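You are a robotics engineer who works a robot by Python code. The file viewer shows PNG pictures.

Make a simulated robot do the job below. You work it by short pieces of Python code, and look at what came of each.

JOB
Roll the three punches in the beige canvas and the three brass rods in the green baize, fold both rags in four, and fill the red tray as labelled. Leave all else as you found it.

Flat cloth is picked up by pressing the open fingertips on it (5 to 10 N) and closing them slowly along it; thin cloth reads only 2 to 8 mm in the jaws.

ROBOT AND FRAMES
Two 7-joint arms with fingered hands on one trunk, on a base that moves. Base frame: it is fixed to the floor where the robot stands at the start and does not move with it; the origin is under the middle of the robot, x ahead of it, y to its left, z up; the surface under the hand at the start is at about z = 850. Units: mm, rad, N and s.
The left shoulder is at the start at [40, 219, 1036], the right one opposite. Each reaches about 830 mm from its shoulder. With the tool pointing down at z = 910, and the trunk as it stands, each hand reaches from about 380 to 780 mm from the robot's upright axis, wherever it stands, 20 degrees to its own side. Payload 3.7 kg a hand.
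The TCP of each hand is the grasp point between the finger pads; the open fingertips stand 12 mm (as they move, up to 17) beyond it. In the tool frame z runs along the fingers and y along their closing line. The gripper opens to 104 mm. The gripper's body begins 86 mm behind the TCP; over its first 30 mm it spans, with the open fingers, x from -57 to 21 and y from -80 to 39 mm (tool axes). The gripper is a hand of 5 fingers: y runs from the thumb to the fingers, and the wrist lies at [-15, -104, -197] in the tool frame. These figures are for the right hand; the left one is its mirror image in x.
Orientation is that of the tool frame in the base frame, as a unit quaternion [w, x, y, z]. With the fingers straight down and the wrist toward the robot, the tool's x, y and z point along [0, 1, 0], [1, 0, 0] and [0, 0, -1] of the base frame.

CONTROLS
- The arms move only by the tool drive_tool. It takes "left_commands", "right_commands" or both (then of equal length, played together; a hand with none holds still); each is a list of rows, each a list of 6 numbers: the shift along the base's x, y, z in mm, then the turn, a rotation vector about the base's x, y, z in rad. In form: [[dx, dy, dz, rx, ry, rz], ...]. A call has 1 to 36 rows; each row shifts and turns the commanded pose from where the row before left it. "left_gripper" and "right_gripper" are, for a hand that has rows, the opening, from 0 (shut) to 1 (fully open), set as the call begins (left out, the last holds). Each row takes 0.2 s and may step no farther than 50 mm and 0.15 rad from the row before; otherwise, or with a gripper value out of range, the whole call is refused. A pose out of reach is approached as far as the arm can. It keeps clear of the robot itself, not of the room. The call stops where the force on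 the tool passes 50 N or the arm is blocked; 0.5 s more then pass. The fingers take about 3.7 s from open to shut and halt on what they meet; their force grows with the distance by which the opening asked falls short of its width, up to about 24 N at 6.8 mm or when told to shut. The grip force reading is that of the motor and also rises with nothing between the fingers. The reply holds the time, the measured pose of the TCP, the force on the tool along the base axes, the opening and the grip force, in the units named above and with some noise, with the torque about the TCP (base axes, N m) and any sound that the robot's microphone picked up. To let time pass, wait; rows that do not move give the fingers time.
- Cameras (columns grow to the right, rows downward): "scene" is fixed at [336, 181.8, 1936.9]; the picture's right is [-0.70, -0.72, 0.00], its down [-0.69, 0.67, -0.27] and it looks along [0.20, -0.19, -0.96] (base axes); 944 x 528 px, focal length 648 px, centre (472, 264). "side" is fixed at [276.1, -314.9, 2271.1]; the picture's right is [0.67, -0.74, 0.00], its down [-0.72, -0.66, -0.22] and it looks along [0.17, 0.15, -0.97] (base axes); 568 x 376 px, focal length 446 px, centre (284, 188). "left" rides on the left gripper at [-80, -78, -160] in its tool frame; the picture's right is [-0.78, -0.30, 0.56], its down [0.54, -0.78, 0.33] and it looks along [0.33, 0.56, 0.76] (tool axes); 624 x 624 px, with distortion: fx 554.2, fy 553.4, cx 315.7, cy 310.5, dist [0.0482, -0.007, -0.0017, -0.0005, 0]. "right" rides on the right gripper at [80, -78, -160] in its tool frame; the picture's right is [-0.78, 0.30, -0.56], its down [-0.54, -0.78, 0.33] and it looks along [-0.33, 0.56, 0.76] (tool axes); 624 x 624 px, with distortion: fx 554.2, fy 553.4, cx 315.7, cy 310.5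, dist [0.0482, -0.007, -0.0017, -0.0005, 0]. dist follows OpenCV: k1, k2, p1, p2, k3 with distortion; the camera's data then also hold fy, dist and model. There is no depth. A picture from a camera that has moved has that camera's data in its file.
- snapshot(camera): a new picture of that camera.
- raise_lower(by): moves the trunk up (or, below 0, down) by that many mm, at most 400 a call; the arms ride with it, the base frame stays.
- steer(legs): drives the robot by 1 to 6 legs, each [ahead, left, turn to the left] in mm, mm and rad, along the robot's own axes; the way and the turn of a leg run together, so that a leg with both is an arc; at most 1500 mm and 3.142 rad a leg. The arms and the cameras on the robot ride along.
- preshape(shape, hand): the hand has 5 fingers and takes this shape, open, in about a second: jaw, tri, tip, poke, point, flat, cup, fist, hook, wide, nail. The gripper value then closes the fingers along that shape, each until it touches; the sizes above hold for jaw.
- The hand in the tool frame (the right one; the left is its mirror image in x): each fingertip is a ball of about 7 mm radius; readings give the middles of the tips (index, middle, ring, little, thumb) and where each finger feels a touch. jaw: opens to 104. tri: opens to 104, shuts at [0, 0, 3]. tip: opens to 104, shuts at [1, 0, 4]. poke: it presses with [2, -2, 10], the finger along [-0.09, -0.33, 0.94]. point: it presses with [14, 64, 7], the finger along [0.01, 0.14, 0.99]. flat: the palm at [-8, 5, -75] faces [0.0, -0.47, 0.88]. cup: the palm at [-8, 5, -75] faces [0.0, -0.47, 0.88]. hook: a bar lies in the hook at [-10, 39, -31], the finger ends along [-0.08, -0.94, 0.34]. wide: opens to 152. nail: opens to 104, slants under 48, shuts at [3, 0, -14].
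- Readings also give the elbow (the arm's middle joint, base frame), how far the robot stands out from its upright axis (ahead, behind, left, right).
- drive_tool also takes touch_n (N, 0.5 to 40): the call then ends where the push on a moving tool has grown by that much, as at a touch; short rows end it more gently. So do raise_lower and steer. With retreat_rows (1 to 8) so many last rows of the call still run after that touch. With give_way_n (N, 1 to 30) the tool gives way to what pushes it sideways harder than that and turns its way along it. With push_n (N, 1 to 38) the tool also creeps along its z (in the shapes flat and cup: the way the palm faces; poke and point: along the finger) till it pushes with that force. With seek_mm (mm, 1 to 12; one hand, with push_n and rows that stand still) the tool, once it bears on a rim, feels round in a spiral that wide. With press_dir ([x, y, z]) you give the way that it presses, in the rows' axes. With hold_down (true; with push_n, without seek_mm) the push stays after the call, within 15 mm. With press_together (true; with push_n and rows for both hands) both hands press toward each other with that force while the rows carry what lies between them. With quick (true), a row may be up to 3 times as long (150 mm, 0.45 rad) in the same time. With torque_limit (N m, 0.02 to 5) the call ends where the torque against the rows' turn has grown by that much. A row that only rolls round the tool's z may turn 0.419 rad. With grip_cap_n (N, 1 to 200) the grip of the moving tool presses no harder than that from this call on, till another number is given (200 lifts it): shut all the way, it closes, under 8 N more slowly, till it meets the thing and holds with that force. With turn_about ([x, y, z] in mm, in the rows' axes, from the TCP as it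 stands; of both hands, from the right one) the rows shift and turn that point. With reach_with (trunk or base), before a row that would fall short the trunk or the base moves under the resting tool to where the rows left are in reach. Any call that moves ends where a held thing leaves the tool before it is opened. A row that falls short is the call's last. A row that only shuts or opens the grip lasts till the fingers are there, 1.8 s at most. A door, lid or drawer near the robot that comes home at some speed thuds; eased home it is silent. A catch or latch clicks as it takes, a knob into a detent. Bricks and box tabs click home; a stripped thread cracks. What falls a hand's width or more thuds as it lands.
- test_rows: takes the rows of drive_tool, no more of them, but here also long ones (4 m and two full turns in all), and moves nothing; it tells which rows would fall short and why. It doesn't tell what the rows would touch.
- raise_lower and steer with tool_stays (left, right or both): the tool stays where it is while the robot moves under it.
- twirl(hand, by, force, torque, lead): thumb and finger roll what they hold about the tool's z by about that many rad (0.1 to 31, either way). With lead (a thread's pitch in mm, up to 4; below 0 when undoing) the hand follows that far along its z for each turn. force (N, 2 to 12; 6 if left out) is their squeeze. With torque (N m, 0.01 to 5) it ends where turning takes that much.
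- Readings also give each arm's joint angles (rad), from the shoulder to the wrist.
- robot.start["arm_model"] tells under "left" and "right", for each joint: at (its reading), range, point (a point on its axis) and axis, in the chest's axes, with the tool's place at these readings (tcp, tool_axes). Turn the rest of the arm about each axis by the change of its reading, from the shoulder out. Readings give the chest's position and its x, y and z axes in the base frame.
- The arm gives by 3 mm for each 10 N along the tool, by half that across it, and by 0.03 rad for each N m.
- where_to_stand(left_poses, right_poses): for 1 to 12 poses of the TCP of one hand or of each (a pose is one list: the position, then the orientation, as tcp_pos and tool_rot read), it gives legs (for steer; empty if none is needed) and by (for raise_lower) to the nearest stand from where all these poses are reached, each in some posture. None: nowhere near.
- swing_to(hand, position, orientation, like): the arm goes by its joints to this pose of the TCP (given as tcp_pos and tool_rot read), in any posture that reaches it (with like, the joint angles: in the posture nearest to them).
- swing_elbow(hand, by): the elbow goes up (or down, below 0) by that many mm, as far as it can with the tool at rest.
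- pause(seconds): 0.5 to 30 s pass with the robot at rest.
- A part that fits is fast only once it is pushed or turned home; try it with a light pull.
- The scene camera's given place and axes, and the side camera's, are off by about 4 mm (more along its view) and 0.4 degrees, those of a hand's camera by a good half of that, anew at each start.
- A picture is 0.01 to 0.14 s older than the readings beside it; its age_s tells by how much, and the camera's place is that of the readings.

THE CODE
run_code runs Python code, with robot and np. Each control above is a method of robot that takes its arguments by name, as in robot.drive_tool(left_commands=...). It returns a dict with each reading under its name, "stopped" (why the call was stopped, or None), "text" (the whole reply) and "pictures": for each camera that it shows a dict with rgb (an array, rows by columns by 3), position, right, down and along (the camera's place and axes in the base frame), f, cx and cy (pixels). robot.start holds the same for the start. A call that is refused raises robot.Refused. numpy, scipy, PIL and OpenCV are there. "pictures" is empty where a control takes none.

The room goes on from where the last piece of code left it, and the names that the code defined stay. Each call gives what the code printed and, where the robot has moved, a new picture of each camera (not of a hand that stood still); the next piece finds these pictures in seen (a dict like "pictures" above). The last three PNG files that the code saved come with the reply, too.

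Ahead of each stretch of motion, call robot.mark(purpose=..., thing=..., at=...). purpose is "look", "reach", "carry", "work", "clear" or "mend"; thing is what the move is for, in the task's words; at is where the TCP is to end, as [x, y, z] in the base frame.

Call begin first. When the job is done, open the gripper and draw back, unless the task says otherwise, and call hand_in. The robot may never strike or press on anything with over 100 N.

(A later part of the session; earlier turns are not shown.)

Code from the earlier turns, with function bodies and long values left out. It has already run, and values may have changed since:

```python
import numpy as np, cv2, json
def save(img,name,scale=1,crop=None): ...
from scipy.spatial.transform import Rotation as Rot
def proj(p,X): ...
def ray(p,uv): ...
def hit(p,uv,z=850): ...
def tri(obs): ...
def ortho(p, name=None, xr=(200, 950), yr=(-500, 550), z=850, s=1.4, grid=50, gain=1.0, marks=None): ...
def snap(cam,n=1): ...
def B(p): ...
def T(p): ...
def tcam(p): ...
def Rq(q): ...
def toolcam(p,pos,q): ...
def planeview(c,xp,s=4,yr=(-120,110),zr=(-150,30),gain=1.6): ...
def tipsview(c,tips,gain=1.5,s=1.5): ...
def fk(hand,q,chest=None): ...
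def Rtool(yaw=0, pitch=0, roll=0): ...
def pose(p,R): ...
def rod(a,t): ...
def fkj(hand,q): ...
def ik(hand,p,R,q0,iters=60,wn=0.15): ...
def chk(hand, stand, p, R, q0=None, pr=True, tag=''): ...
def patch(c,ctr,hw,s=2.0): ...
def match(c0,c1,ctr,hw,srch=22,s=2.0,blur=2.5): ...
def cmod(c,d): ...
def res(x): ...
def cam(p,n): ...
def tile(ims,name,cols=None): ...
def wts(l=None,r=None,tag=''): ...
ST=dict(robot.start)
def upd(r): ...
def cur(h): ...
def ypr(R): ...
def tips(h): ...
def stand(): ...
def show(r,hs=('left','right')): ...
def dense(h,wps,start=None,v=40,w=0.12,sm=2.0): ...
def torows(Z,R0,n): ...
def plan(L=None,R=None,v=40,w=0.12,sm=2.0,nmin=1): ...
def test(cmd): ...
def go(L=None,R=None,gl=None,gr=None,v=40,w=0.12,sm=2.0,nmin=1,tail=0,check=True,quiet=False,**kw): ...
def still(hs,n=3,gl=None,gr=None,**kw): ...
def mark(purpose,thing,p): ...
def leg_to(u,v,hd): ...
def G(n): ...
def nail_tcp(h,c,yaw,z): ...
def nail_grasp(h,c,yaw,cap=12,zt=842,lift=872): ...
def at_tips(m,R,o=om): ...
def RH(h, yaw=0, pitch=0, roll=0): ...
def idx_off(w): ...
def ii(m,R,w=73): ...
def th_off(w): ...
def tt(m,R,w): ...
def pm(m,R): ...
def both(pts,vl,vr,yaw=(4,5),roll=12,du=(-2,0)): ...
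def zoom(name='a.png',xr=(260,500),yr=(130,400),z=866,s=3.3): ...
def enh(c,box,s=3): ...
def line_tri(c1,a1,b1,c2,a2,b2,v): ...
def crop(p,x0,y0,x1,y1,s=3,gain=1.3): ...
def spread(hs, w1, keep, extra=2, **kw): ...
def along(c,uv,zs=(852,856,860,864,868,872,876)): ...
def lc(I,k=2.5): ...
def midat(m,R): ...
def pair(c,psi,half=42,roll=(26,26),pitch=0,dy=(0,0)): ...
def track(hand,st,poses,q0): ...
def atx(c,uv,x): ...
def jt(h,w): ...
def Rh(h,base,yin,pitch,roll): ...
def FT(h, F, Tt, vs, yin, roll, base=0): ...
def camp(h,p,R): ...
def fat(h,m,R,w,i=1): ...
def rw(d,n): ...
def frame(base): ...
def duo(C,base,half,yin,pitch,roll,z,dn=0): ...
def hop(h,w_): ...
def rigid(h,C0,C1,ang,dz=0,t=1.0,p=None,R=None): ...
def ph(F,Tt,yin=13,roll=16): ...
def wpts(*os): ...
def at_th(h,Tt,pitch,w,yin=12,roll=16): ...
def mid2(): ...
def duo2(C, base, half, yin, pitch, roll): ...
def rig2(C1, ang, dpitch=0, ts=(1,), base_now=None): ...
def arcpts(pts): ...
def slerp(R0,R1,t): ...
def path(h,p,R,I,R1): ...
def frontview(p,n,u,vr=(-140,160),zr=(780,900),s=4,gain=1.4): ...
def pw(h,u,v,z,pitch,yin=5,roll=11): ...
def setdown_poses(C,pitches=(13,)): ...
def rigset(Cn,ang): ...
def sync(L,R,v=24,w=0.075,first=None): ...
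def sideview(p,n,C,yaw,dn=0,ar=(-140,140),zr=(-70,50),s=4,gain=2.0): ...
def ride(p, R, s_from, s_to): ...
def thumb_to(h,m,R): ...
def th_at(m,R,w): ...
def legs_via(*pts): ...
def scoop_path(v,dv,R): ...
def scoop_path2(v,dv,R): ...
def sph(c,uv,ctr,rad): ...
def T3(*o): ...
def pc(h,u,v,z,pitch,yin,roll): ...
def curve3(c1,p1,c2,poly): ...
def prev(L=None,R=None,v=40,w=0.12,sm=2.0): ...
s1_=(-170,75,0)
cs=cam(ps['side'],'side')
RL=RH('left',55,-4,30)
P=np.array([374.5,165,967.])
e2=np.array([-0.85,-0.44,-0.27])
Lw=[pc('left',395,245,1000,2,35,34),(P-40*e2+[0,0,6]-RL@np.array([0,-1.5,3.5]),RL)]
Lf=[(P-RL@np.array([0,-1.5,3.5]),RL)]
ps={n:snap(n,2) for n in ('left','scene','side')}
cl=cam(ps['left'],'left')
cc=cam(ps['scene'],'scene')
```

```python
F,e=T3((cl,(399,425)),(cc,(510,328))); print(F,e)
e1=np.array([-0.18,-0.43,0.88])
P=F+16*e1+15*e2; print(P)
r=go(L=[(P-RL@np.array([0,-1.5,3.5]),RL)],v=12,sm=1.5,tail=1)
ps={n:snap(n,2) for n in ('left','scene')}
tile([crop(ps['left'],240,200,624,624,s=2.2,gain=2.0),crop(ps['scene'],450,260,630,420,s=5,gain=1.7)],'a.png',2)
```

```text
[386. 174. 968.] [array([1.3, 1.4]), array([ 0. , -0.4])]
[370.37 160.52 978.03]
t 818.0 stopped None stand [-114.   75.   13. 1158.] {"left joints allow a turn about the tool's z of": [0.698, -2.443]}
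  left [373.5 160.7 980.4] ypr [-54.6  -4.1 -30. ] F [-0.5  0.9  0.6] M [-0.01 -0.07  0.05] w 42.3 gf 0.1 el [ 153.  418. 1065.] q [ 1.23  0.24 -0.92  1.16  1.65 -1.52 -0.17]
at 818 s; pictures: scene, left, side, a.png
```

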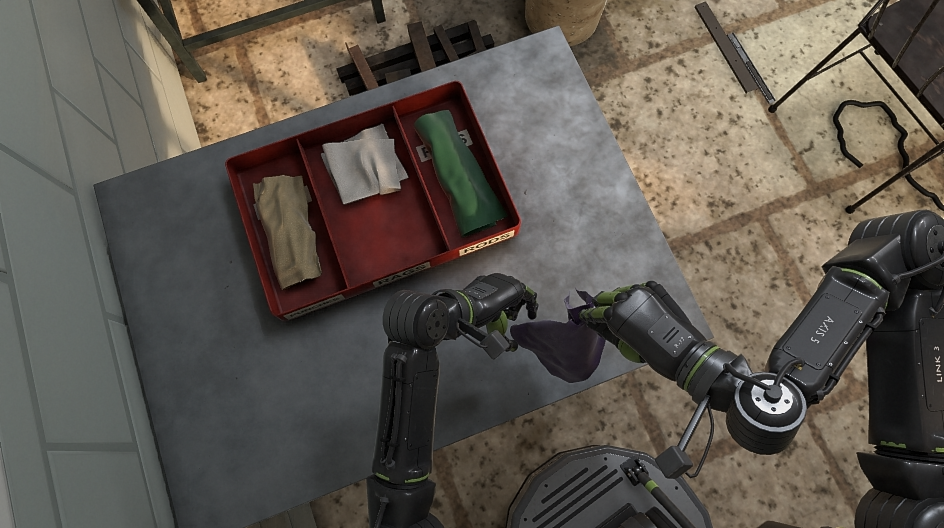

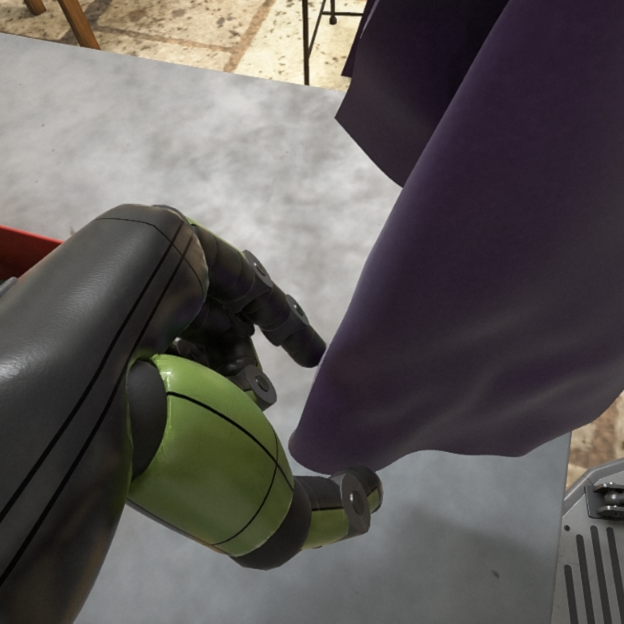

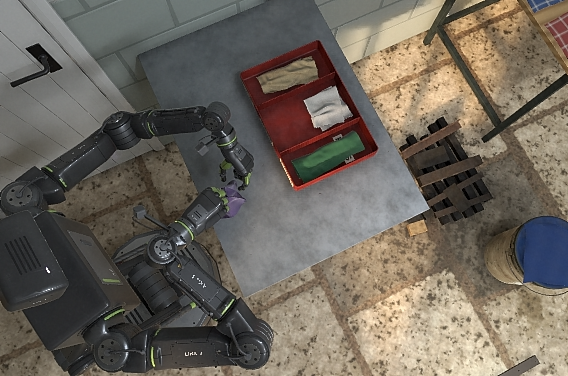

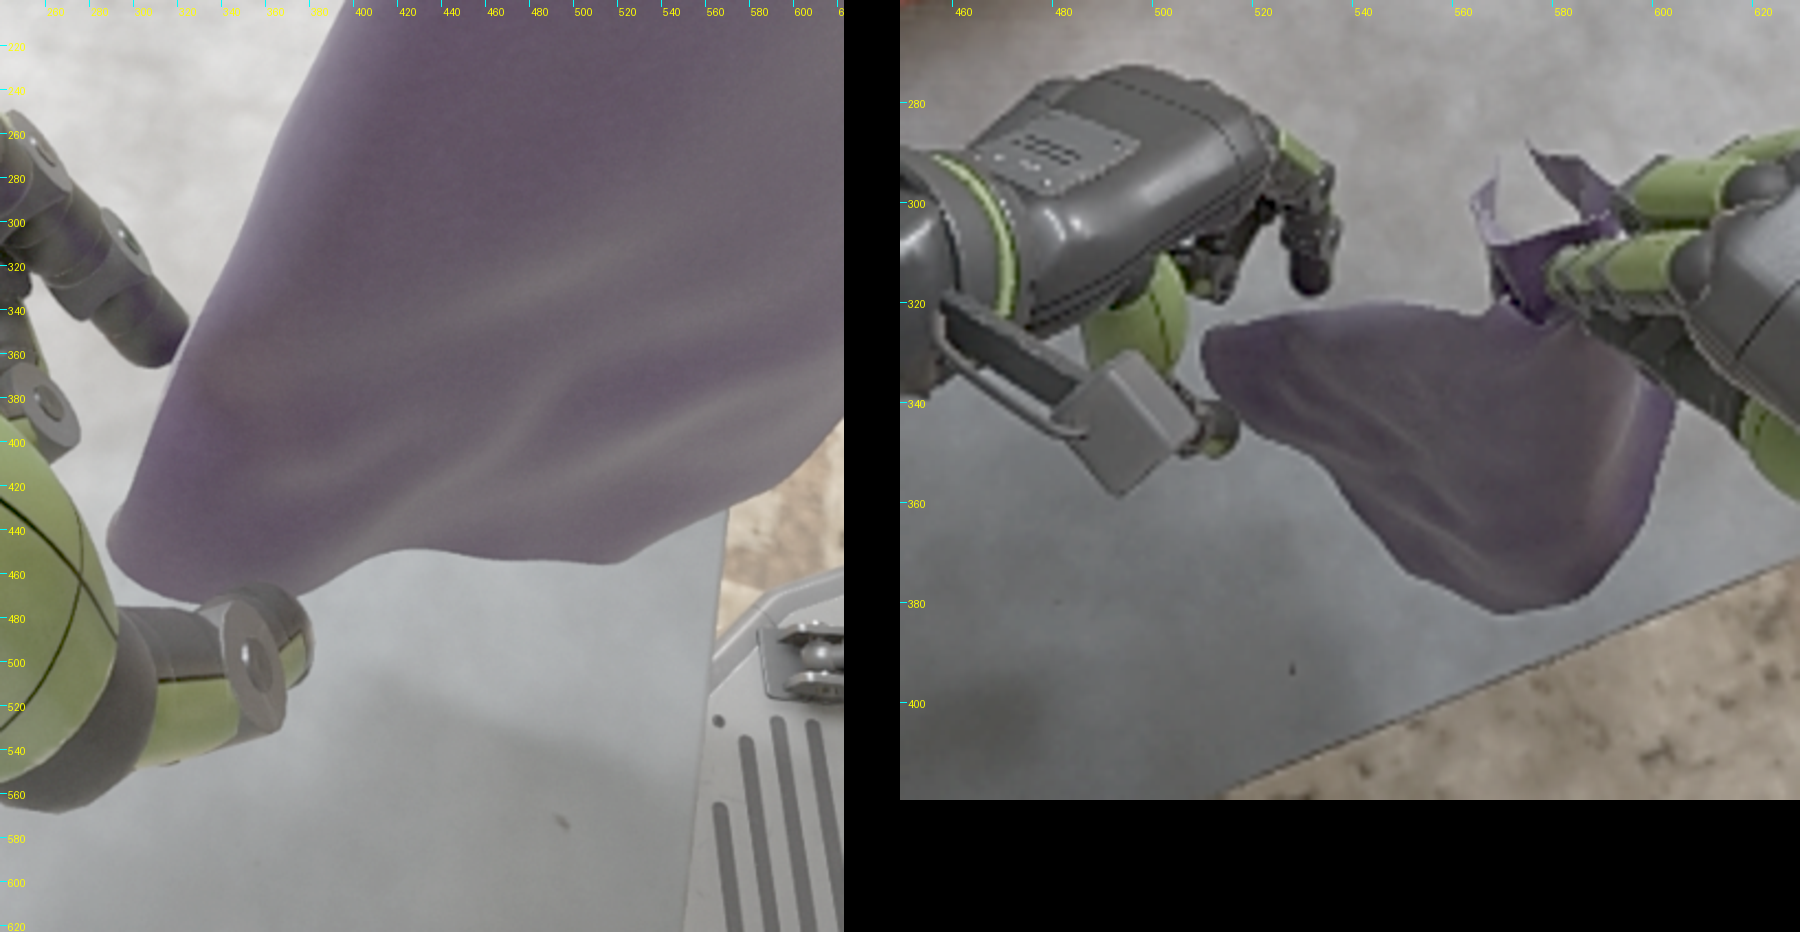

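```python
cl1=cl; cl=cam(ps['left'],'left')
F2,e=T3((cl1,(399,425)),(cl,(289,445))); print(F2,e)
p,R=cur('left'); pp=p+R@np.array([0,-1.5,3.5]); d=pp-F2
print('up the edge',round(d@e1,1),'inside',round(d@e2,1),'normal',round(d@np.array([.51,-.81,-.29]),1))
```

```text
[387. 169. 953.] [array([0.1, 0.3]), array([-0. , -0.3])]
up the edge 27.8 inside 10.4 normal -8.8
at 818 s; pictures: none, as the robot has not moved
```

```python
P=pp-9*e1+5*e2+6*np.array([.51,-.81,-.29])
r=go(L=[(P-RL@np.array([0,-1.5,3.5]),RL,-2.5)],gl=0,sm=1.0,tail=7)
print(ST['left_fingertips'][::4])
ps={n:snap(n,2) for n in ('left','scene')}
tile([crop(ps['left'],240,200,624,624,s=2.2,gain=2.0),crop(ps['scene'],450,260,630,420,s=5,gain=1.7)],'a.png',2)
```

```text
t 820.6 stopped None stand [-114.   75.   13. 1158.] {'left_mean force': [-0.28, 0.78, 1.01], 'right_mean force': [-0.5, -0.4, 0.22], "left joints allow a turn about the tool's z of": [0.698, -2.443]}
  left [373.5 157.1 969.9] ypr [-55.1  -4.1 -30. ] F [-0.5  0.7  0.9] M [ 0.05 -0.08  0.04] w 0.0 gf 11.9 el [ 154.  415. 1060.] q [ 1.21  0.23 -0.92  1.15  1.65 -1.51 -0.19]
[[-3.4, -2.3, 1.9], [1.1, -15.3, 1.8]]
at 821 s; pictures: scene, left, side, a.png
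```

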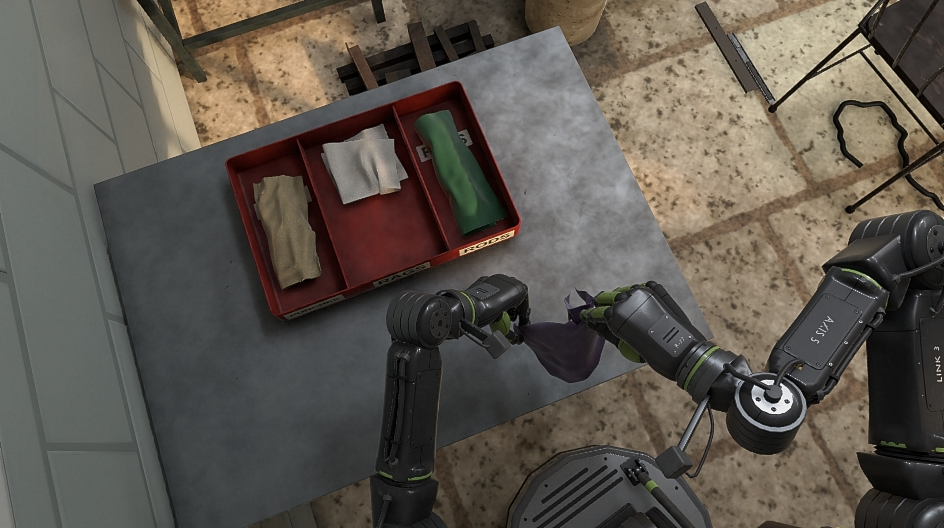

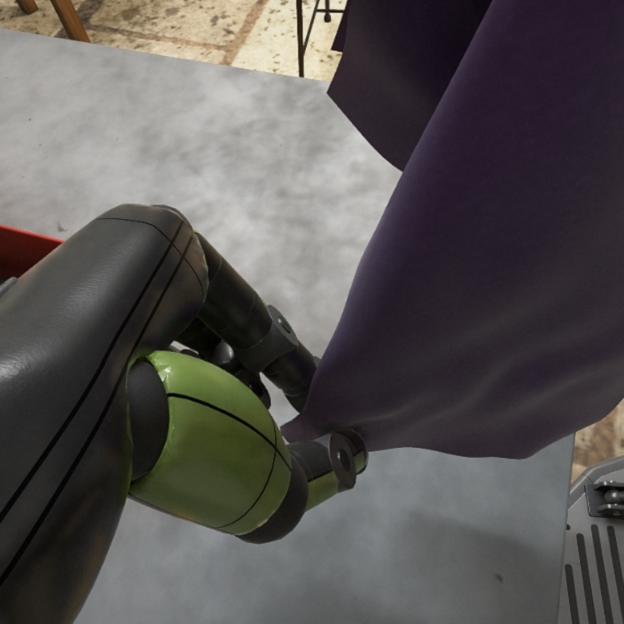

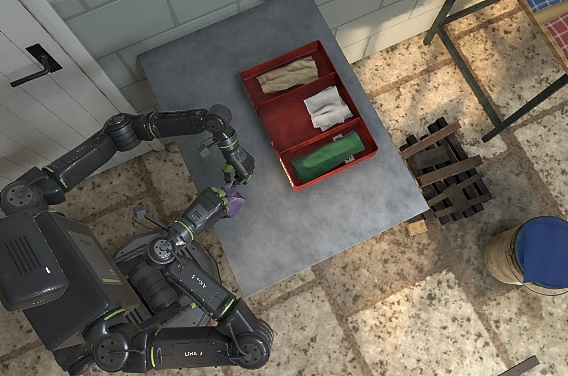

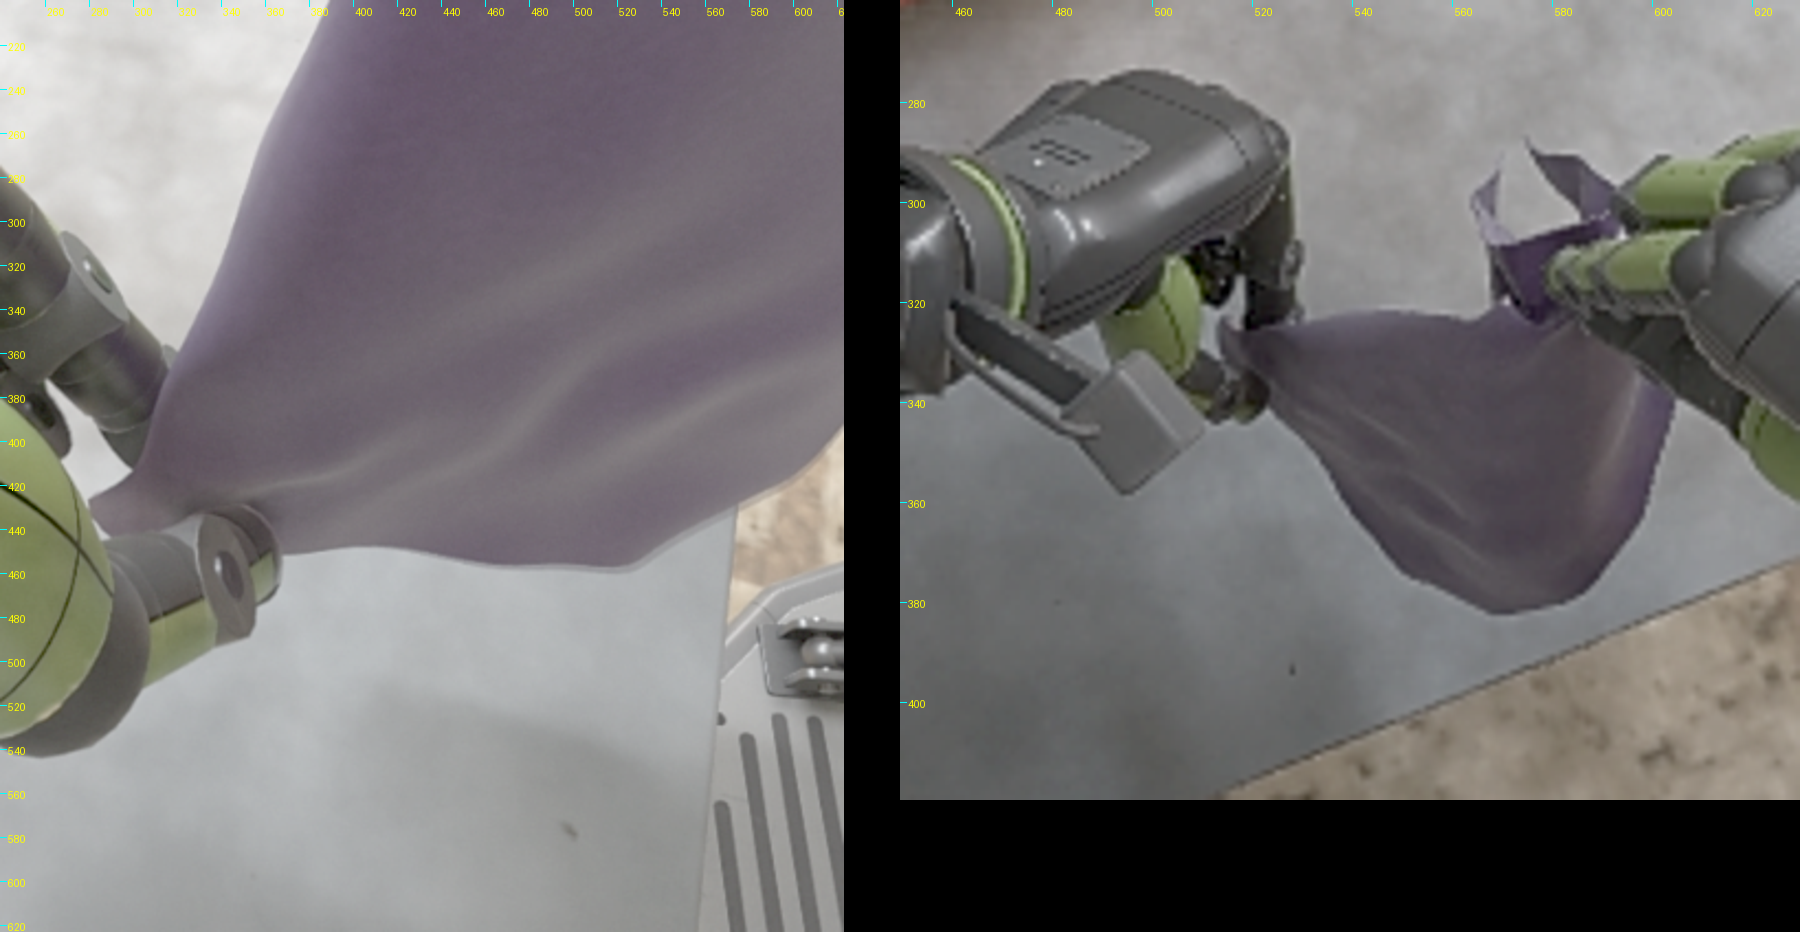

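```python
def pin(h): return tips(h)[[0,4]].mean(0)
def poff(h): return np.array(ST[h+'_fingertips'])[[0,4]].mean(0)
def pq(h,u,v,z,pitch,yin,roll):
    R=RH(h,yin,pitch,roll); return (np.array([u,v,z],float)-R@poff(h),R)
def gap(Lw,Rw,**k):
    Zl,Rl0=dense('left',Lw,**k); Zr,Rr0=dense('right',Rw,**k); n=min(len(Zl),len(Zr)); o=[]
    for i in np.linspace(0,n-1,12).astype(int):
        a=Zl[i,:3]+Rot.from_rotvec(Zl[i,3:]).as_matrix()@Rl0@poff('left'); b=Zr[i,:3]+Rot.from_rotvec(Zr[i,3:]).as_matrix()@Rr0@poff('right'); o.append(int(np.linalg.norm(a-b)))
    print('pinch gap',o)
print(pin('left').round(0),pin('right').round(0),np.linalg.norm(pin('left')-pin('right')).round(0))
s0_=stand()[:3]
tl=ride(*pq('left',255,196,1010,10,12,8),s0_,s1_); tr_=ride(*pq('right',255,4,1010,10,12,8),s0_,s1_)
Lw=[pq('left',345,215,975,0,40,22),pq('left',310,260,992,6,20,14),tl]
Rw=[pq('right',330,100,1125,24,20,6),pq('right',323,98,1085,17,22,8),tr_]
Lw,Rw=sync(Lw,Rw,v=20,w=0.1)
prev(Lw,Rw); print(test(plan(Lw,Rw))); gap(Lw,Rw)
```

```text
[367. 163. 970.] [ 335.  105. 1150.] 192.0
left err 0.0 margin 0.15 elbows [[157, 427, 1076], [115, 494, 1079], [57, 552, 1092], [20, 579, 1111], [14, 584, 1134]]
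right err 0.0 margin 0.13 elbows [[244, -271, 1251], [235, -280, 1261], [237, -288, 1242], [244, -290, 1210], [249, -289, 1178]]
cam dist [226, 218, 204, 190, 176, 164, 145, 130, 125] tcp dist [195, 192, 189, 186, 184, 184, 182, 187, 192]
every row is in reach
pinch gap [192, 190, 188, 187, 186, 184, 184, 184, 182, 183, 189, 192]
at 821 s; pictures: scene, side
```

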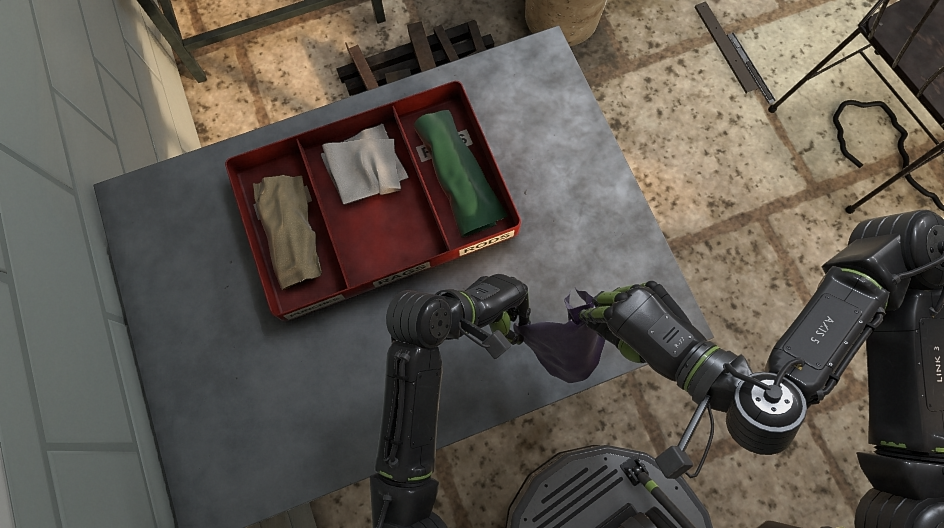

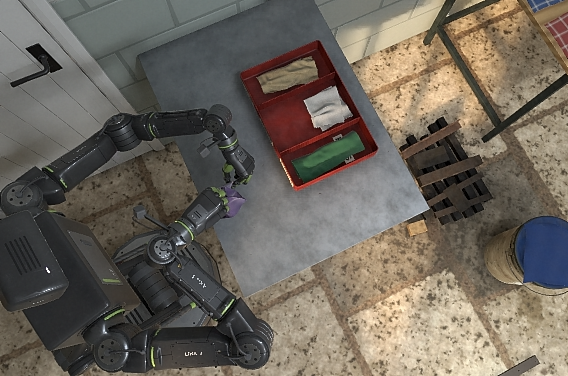

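```python
mark('mend','purple rag: hang it level from its fold',(317,97,1013))
r=go(L=Lw,R=Rw,tail=2)
print(ST['left_fingertips'][::4],ST['right_fingertips'][::4])
ps={n:snap(n,2) for n in ('left','right','scene','side')}
tile([crop(ps['left'],280,200,624,624,s=2.2,gain=2.0),crop(ps['right'],0,200,380,624,s=2.2,gain=2.0)],'a.png',2)
tile([crop(ps['scene'],450,310,630,450,s=5,gain=1.7),crop(ps['side'],160,140,250,230,s=8,gain=1.6)],'b.png',2)
```

```text
t 824.0 stopped None stand [-114.   75.   13. 1159.] {'left_mean force': [-0.55, -0.49, -0.39], 'right_mean force': [-0.1, 0.17, 0.59], "left joints allow a turn about the tool's z of": [4.014, -1.745], "right joints allow a turn about the tool's z of": [1.571, -4.189]}
  left [ 283.   286.9 1013.6] ypr [ 0.4 10.1 -7.8] F [-0.2 -0.5 -0.4] M [ 0.02 -0.06  0.04] w 0.0 gf 12.0 el [  21.  560. 1058.] q [ 1.04  0.84 -0.85  2.36  0.85 -1.52  1.05]
  right [ 317.    98.  1013.4] ypr [24.4  9.8  7.9] F [-0.3  0.2  0.7] M [-0.01  0.01  0.  ] w 0.0 gf 14.0 el [ 250. -284. 1138.] q [ 1.46  0.78 -1.34  2.34  0.85 -1.42  1.38]
[[-3.0, -1.3, 2.7], [1.0, -13.7, 3.4]] [[2.4, 5.3, 4.5], [-1.0, -8.2, 2.8]]
at 824 s; pictures: scene, right, left, side, a.png, b.png
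```

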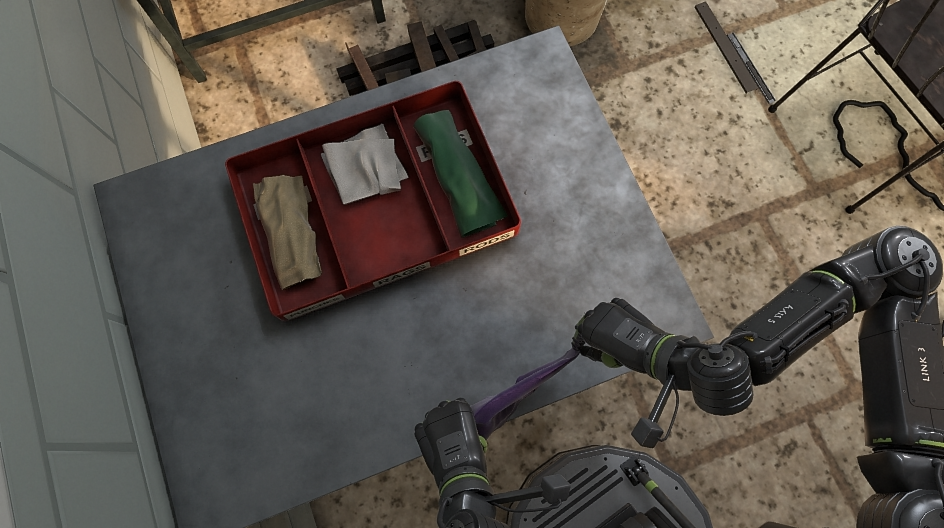

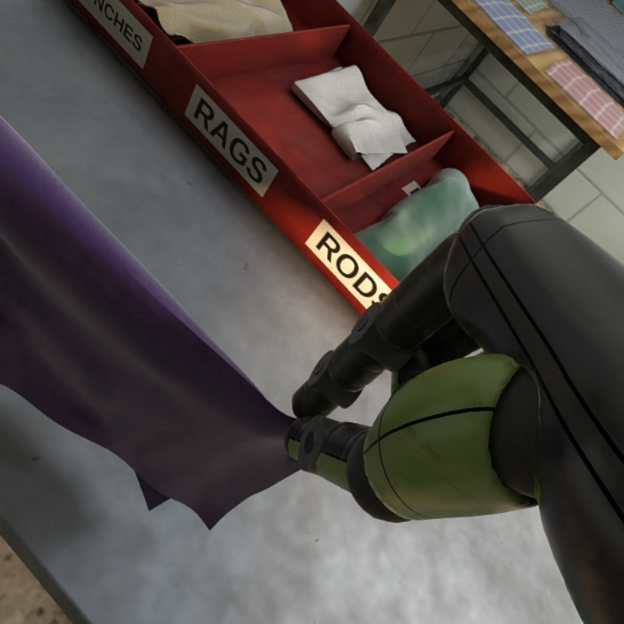

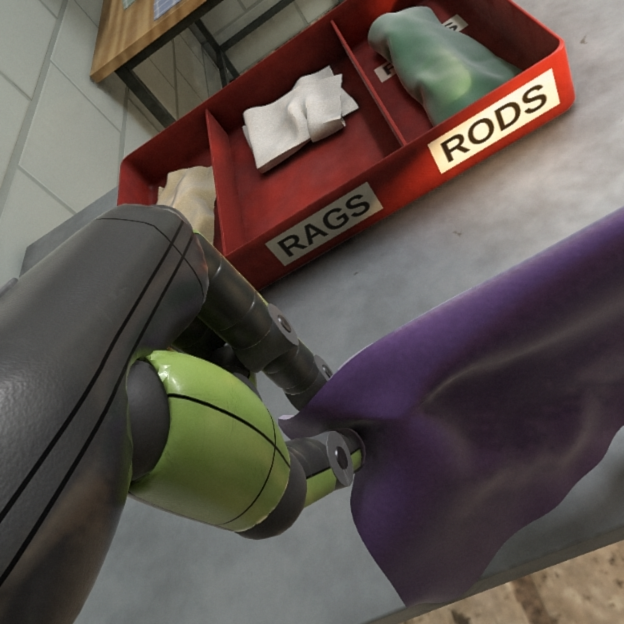

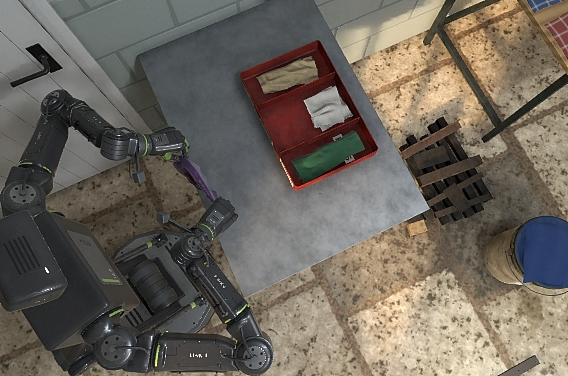

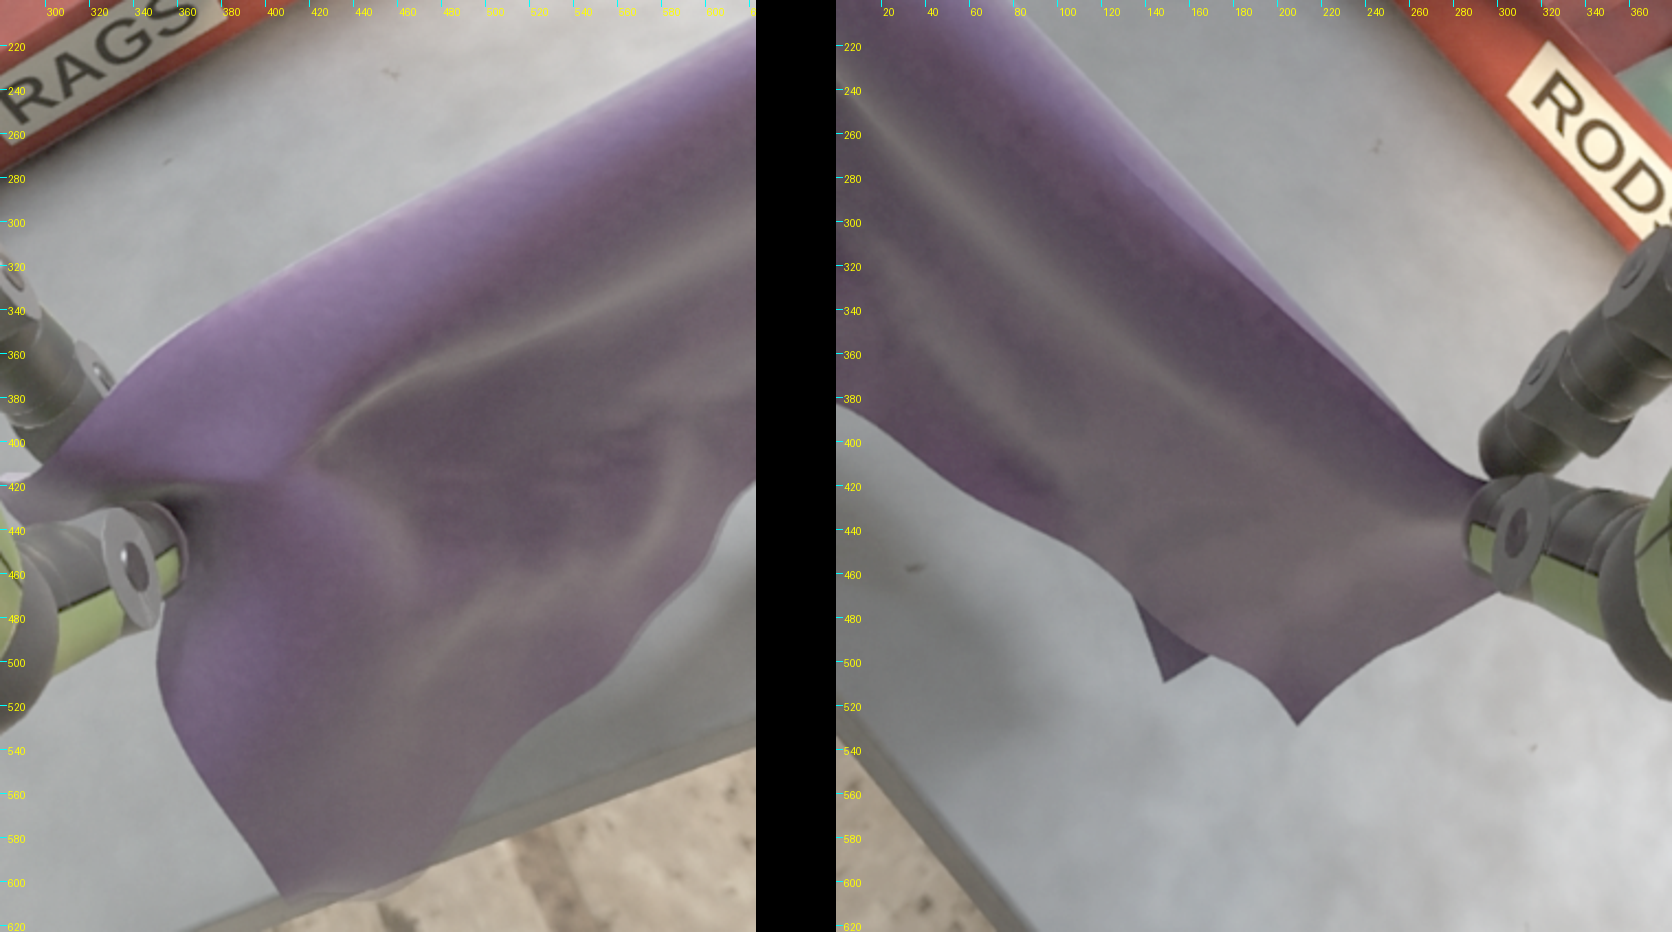

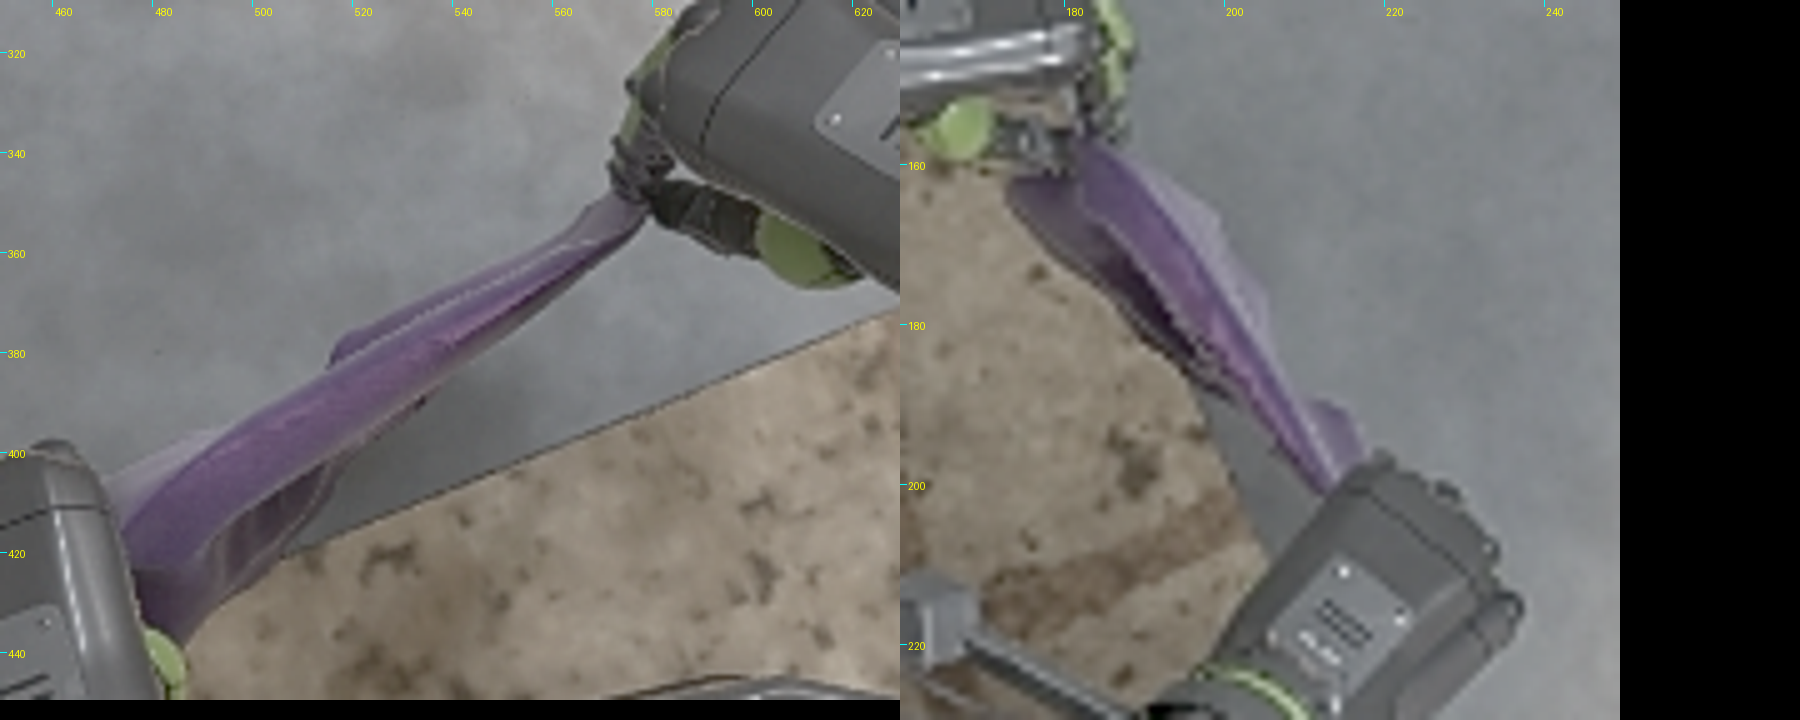

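```python
qL=np.array(ST['left_joint angles']); qR=np.array(ST['right_joint angles'])
def ev(st,Ls,Rs):
    for h,W,q in (('left',Ls,qL),('right',Rs,qR)):
        tr=track(h,st,[w[:2] for w in W],q)
        print(st,h,'err',np.round([t[0] for t in tr],0),'mg',np.round([t[1] for t in tr],2),'el',np.round(tr[-1][2]))
    print('  cams',[int(np.linalg.norm(camp('left',*a[:2])-camp('right',*b[:2]))) for a,b in zip(Ls,Rs)],'Lcam-Rtcp',[np.round(camp('left',*a[:2])-b[0]).astype(int).tolist() for a,b in zip(Ls,Rs)][-1])
Ls=[pq('left',400,90,1000,8,35,12),pq('left',447,-32,980,5,62,14),pq('left',447,45,915,8,62,14),pq('left',447,115,868,12,62,14)]
Rs=[pq('right',262,-20,1005,8,-25,6),pq('right',256,-20,992,5,-52,0),pq('right',256,57,920,8,-52,0),pq('right',256,127,868,12,-52,0)]
RP=lambda h,u,v: pc(h,u,v,851,48,22,10)
for st in ((-170,75,0,1158),(-190,110,-15,1158),(-200,140,-25,1158),(-220,100,-10,1100)):
    ev(st,Ls,Rs); ev(st,[RP('left',252,120)],[RP('right',252,25)])
```

```text
(-170, 75, 0, 1158) left err [0. 0. 0. 0.] mg [0.84 0.15 0.48 0.63] el [ 160.  350. 1038.]
(-170, 75, 0, 1158) right err [0. 0. 0. 0.] mg [0.25 0.36 0.31 0.1 ] el [ 169.  -33. 1174.]
  cams [104, 133, 133, 134] Lcam-Rtcp [109, 65, 155]
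(-170, 75, 0, 1158) left err [0.] mg [0.37] el [-91. 490. 911.]
(-170, 75, 0, 1158) right err [0.] mg [0.36] el [ -10. -374.  974.]
  cams [137] Lcam-Rtcp [-186, 117, 57]
(-190, 110, -15, 1158) left err [0. 0. 0. 0.] mg [0.83 0.58 0.81 0.93] el [ 179.  396. 1018.]
(-190, 110, -15, 1158) right err [ 0.  0.  0. 14.] mg [0.45 0.39 0.2  0.02] el [ 104.  -55. 1126.]
  cams [104, 133, 133, 134] Lcam-Rtcp [109, 65, 155]
(-190, 110, -15, 1158) left err [0.] mg [0.3] el [ -7. 526. 941.]
(-190, 110, -15, 1158) right err [0.] mg [0.57] el [-113. -326.  942.]
  cams [137] Lcam-Rtcp [-186, 117, 57]
(-200, 140, -25, 1158) left err [0. 0. 0. 0.] mg [0.75 0.79 0.93 0.99] el [ 195.  424. 1016.]
(-200, 140, -25, 1158) right err [ 0.  0.  0. 51.] mg [0.51 0.37 0.13 0.02] el [  55.  -70. 1088.]
  cams [104, 133, 133, 134] Lcam-Rtcp [109, 65, 155]
(-200, 140, -25, 1158) left err [0.] mg [0.26] el [ 56. 534. 959.]
(-200, 140, -25, 1158) right err [0.] mg [0.73] el [-160. -278.  932.]
  cams [137] Lcam-Rtcp [-186, 117, 57]
(-220, 100, -10, 1100) left err [  0.  19. 754. 809.] mg [0.77 0.02 0.02 0.02] el [-121.  169. 1386.]
(-220, 100, -10, 1100) right err [0. 0. 0. 0.] mg [0.46 0.38 0.25 0.02] el [  88.  -40. 1136.]
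  cams [104, 133, 133, 134] Lcam-Rtcp [109, 65, 155]
(-220, 100, -10, 1100) left err [0.] mg [0.25] el [-34. 519. 888.]
(-220, 100, -10, 1100) right err [0.] mg [0.46] el [ -83. -350.  923.]
  cams [137] Lcam-Rtcp [-186, 117, 57]
at 824 s; pictures: none, as the robot has not moved
```

```python
Ls=[pq('left',385,50,1000,8,35,12),pq('left',447,-97,980,5,60,14),pq('left',447,-20,915,8,60,14),pq('left',447,45,868,12,60,14)]
Rs=[pq('right',262,-75,1005,8,-25,6),pq('right',256,-85,992,5,-52,0),pq('right',256,-8,920,8,-52,0),pq('right',256,57,868,12,-52,0)]
for st in ((-175,55,0,1158),(-175,40,0,1158),(-175,60,-5,1158)):
    ev(st,Ls,Rs); ev(st,[RP('left',252,50)],[RP('right',252,-45)])
```

```text
(-175, 55, 0, 1158) left err [  0.  18. 739. 798.] mg [0.81 0.02 0.02 0.02] el [ -38.  143. 1432.]
(-175, 55, 0, 1158) right err [0. 0. 0. 0.] mg [0.21 0.33 0.31 0.2 ] el [ 175.  -93. 1190.]
  cams [96, 133, 133, 133] Lcam-Rtcp [106, 62, 155]
(-175, 55, 0, 1158) left err [0.] mg [0.42] el [-61. 438. 896.]
(-175, 55, 0, 1158) right err [0.] mg [0.37] el [ -44. -424.  998.]
  cams [137] Lcam-Rtcp [-186, 117, 57]
(-175, 40, 0, 1158) left err [  0.  11. 741. 853.] mg [0.85 0.03 0.02 0.02] el [ -93.  129. 1446.]
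(-175, 40, 0, 1158) right err [0. 0. 0. 0.] mg [0.24 0.34 0.31 0.19] el [ 172.  -96. 1186.]
  cams [96, 133, 133, 133] Lcam-Rtcp [106, 62, 155]
(-175, 40, 0, 1158) left err [0.] mg [0.41] el [-71. 432. 900.]
(-175, 40, 0, 1158) right err [0.] mg [0.37] el [ -35. -430.  991.]
  cams [137] Lcam-Rtcp [-186, 117, 57]
(-175, 60, -5, 1158) left err [0. 0. 0. 0.] mg [0.83 0.18 0.52 0.68] el [ 172.  322. 1029.]
(-175, 60, -5, 1158) right err [0. 0. 0. 0.] mg [0.28 0.35 0.31 0.17] el [ 158. -100. 1180.]
  cams [96, 133, 133, 133] Lcam-Rtcp [106, 62, 155]
(-175, 60, -5, 1158) left err [0.] mg [0.38] el [-37. 449. 904.]
(-175, 60, -5, 1158) right err [0.] mg [0.41] el [ -75. -413.  980.]
  cams [137] Lcam-Rtcp [-186, 117, 57]
at 824 s; pictures: none, as the robot has not moved
```

```python
mark('mend','purple rag: lay it end-on at the bench edge',(256,65,871))
r=upd(robot.steer(legs=legs_via((-175,58,-7)))); show(r)
print(ST['left_fingertips'][::4],ST['right_fingertips'][::4])
Ls=[pq('left',365,55,1003,8,35,12),pq('left',447,-82,982,5,60,14)]
Rs=[pq('right',248,-85,1008,8,-25,6),pq('right',256,-70,994,5,-52,0)]
Lw,Rw=sync(Ls,Rs,v=22,w=0.1)
prev(Lw,Rw); print(test(plan(Lw,Rw))); gap(Lw,Rw)
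```

```text
t 826.0 stopped None stand [-173.   57.   -8. 1159.] {}
  left [ 274.5  120.  1012.8] ypr [-19.9   9.9  -7.9] F [-0.3  0.2 -0.3] M [-0.03 -0.05  0.01] w 0.0 gf 12.3 el [ 122.  467. 1058.] q [ 1.04  0.84 -0.85  2.35  0.85 -1.52  1.05]
  right [ 241.1  -69.1 1012.7] ypr [4.1 9.6 7.8] F [-0.4 -0.3  0.4] M [ 0.04 -0.04  0.04] w 0.0 gf 13.8 el [  45. -404. 1138.] q [ 1.46  0.78 -1.34  2.34  0.85 -1.42  1.38]
[[-3.0, -1.3, 2.7], [1.0, -13.7, 3.4]] [[2.4, 5.3, 4.5], [-1.0, -8.2, 2.8]]
left err 0.0 margin 0.15 elbows [[125, 482, 1092], [145, 463, 1109], [180, 408, 1109], [208, 321, 1108], [212, 220, 1124]]
right err 0.0 margin 0.18 elbows [[47, -405, 1155], [66, -382, 1206], [86, -332, 1269], [99, -279, 1300], [106, -241, 1313]]
cam dist [123, 115, 103, 98, 92, 89, 100, 120, 133] tcp dist [192, 187, 181, 182, 177, 170, 174, 186, 197]
every row is in reach
pinch gap [191, 188, 182, 179, 179, 178, 170, 166, 168, 175, 186, 191]
at 827 s; pictures: scene, right, left, side
```

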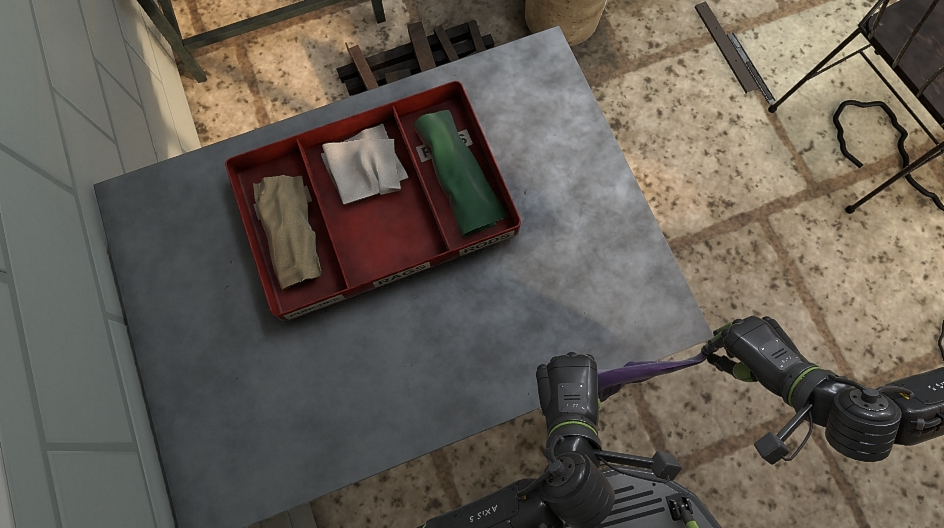

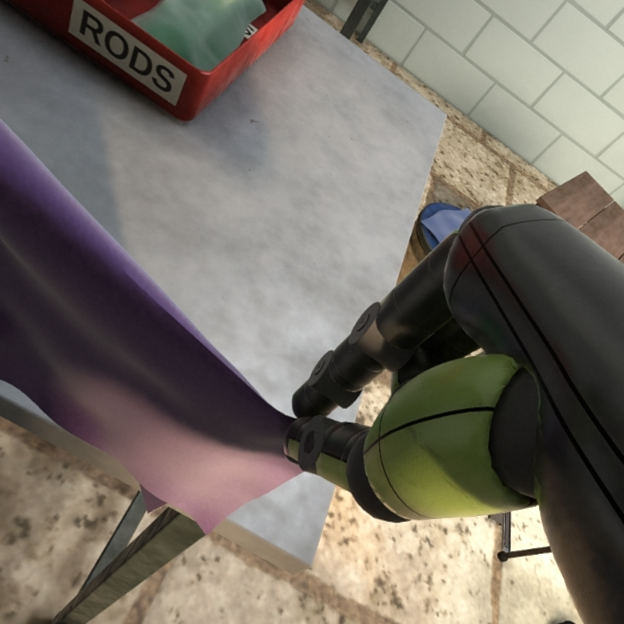

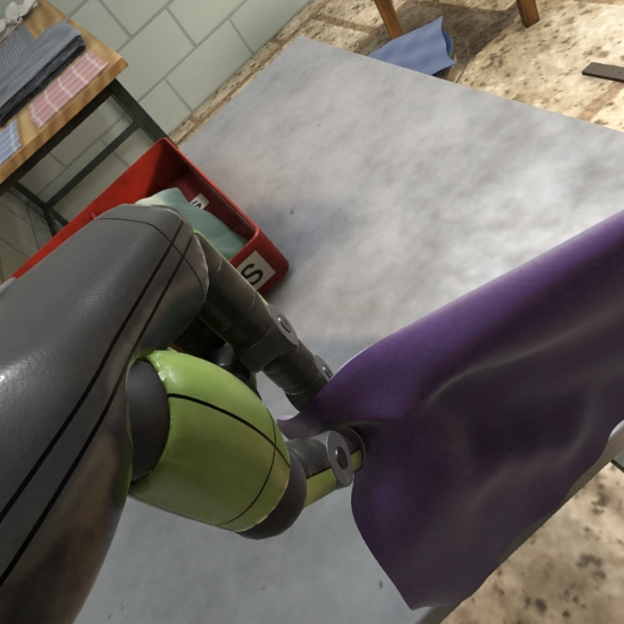

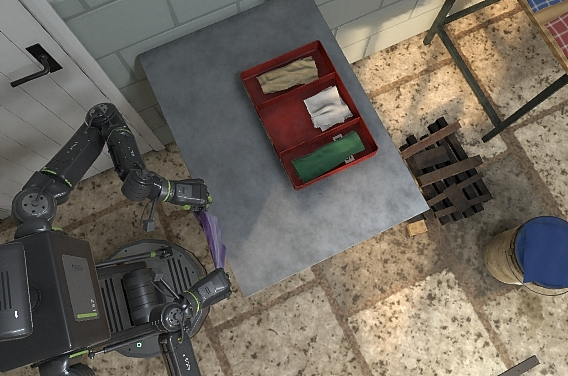

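```python
pr0=pin('right'); Ls=[];Rs=[]
for f,a in ((0.33,54),(0.66,26),(1,-3.6)):
    c=pr0+(np.array([256,-70,994])-pr0)*f
    Rs.append(pq('right',*c,9.6-4.6*f,4-56*f,7.8*(1-f)))
    Ls.append(pq('left',c[0]+190*np.cos(np.radians(a)),c[1]+190*np.sin(np.radians(a)),c[2]-12*f,10-5*f,20+40*f,8+7*min(1,1.5*f)))
Lw,Rw=sync(Ls,Rs,v=22,w=0.1)
prev(Lw,Rw); t=test(plan(Lw,Rw)); print(t); gap(Lw,Rw)
if 'short' not in t:
    r=go(L=Lw,R=Rw,tail=1)
    print(ST['left_fingertips'][::4],ST['right_fingertips'][::4], pin('left').round(0),pin('right').round(0))
    ps={n:snap(n,2) for n in ('left','right','scene','side')}
    tile([crop(ps['scene'],560,190,760,420,s=4,gain=1.7),crop(ps['side'],200,190,320,310,s=7.5,gain=1.6)],'b.png',2)
```

```text
left err 0.0 margin 0.15 elbows [[125, 482, 1092], [140, 468, 1105], [178, 410, 1103], [209, 315, 1104], [211, 220, 1123]]
right err 0.0 margin 0.18 elbows [[47, -405, 1155], [71, -378, 1205], [92, -326, 1265], [102, -274, 1299], [106, -241, 1313]]
cam dist [123, 118, 115, 117, 115, 121, 120, 126, 133] tcp dist [192, 188, 187, 190, 187, 191, 188, 191, 195]
every row is in reach
pinch gap [191, 188, 185, 185, 187, 184, 184, 187, 185, 184, 187, 190]
t 831.8 stopped None stand [-173.   57.   -8. 1159.] {"left joints allow a turn about the tool's z of": [0.175, -1.571], "right joints allow a turn about the tool's z of": [0.873, -4.887]}
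  left [449.4 -89.2 985.5] ypr [-59.7   5.  -14.8] F [-2.2  0.7  0.4] M [ 0.   -0.12  0.07] w 0.0 gf 11.3 el [ 203.  211. 1112.] q [ 1.38 -0.   -0.9   0.66  1.41 -1.19 -0.35]
  right [254.2 -72.  998.4] ypr [-51.8   5.   -0. ] F [ 1.2 -0.6  0.7] M [ 0.1  -0.05  0.05] w 0.0 gf 14.0 el [ 117. -262. 1271.] q [ 1.95  0.25 -1.87  1.95  1.36 -1.81  2.4 ]
[[-2.4, -2.2, 2.1], [1.1, -15.0, 3.1]] [[2.4, 5.3, 4.5], [-1.0, -8.2, 2.8]] [444. -83. 982.] [254. -71. 995.]
at 833 s; pictures: scene, right, left, side, b.png
```

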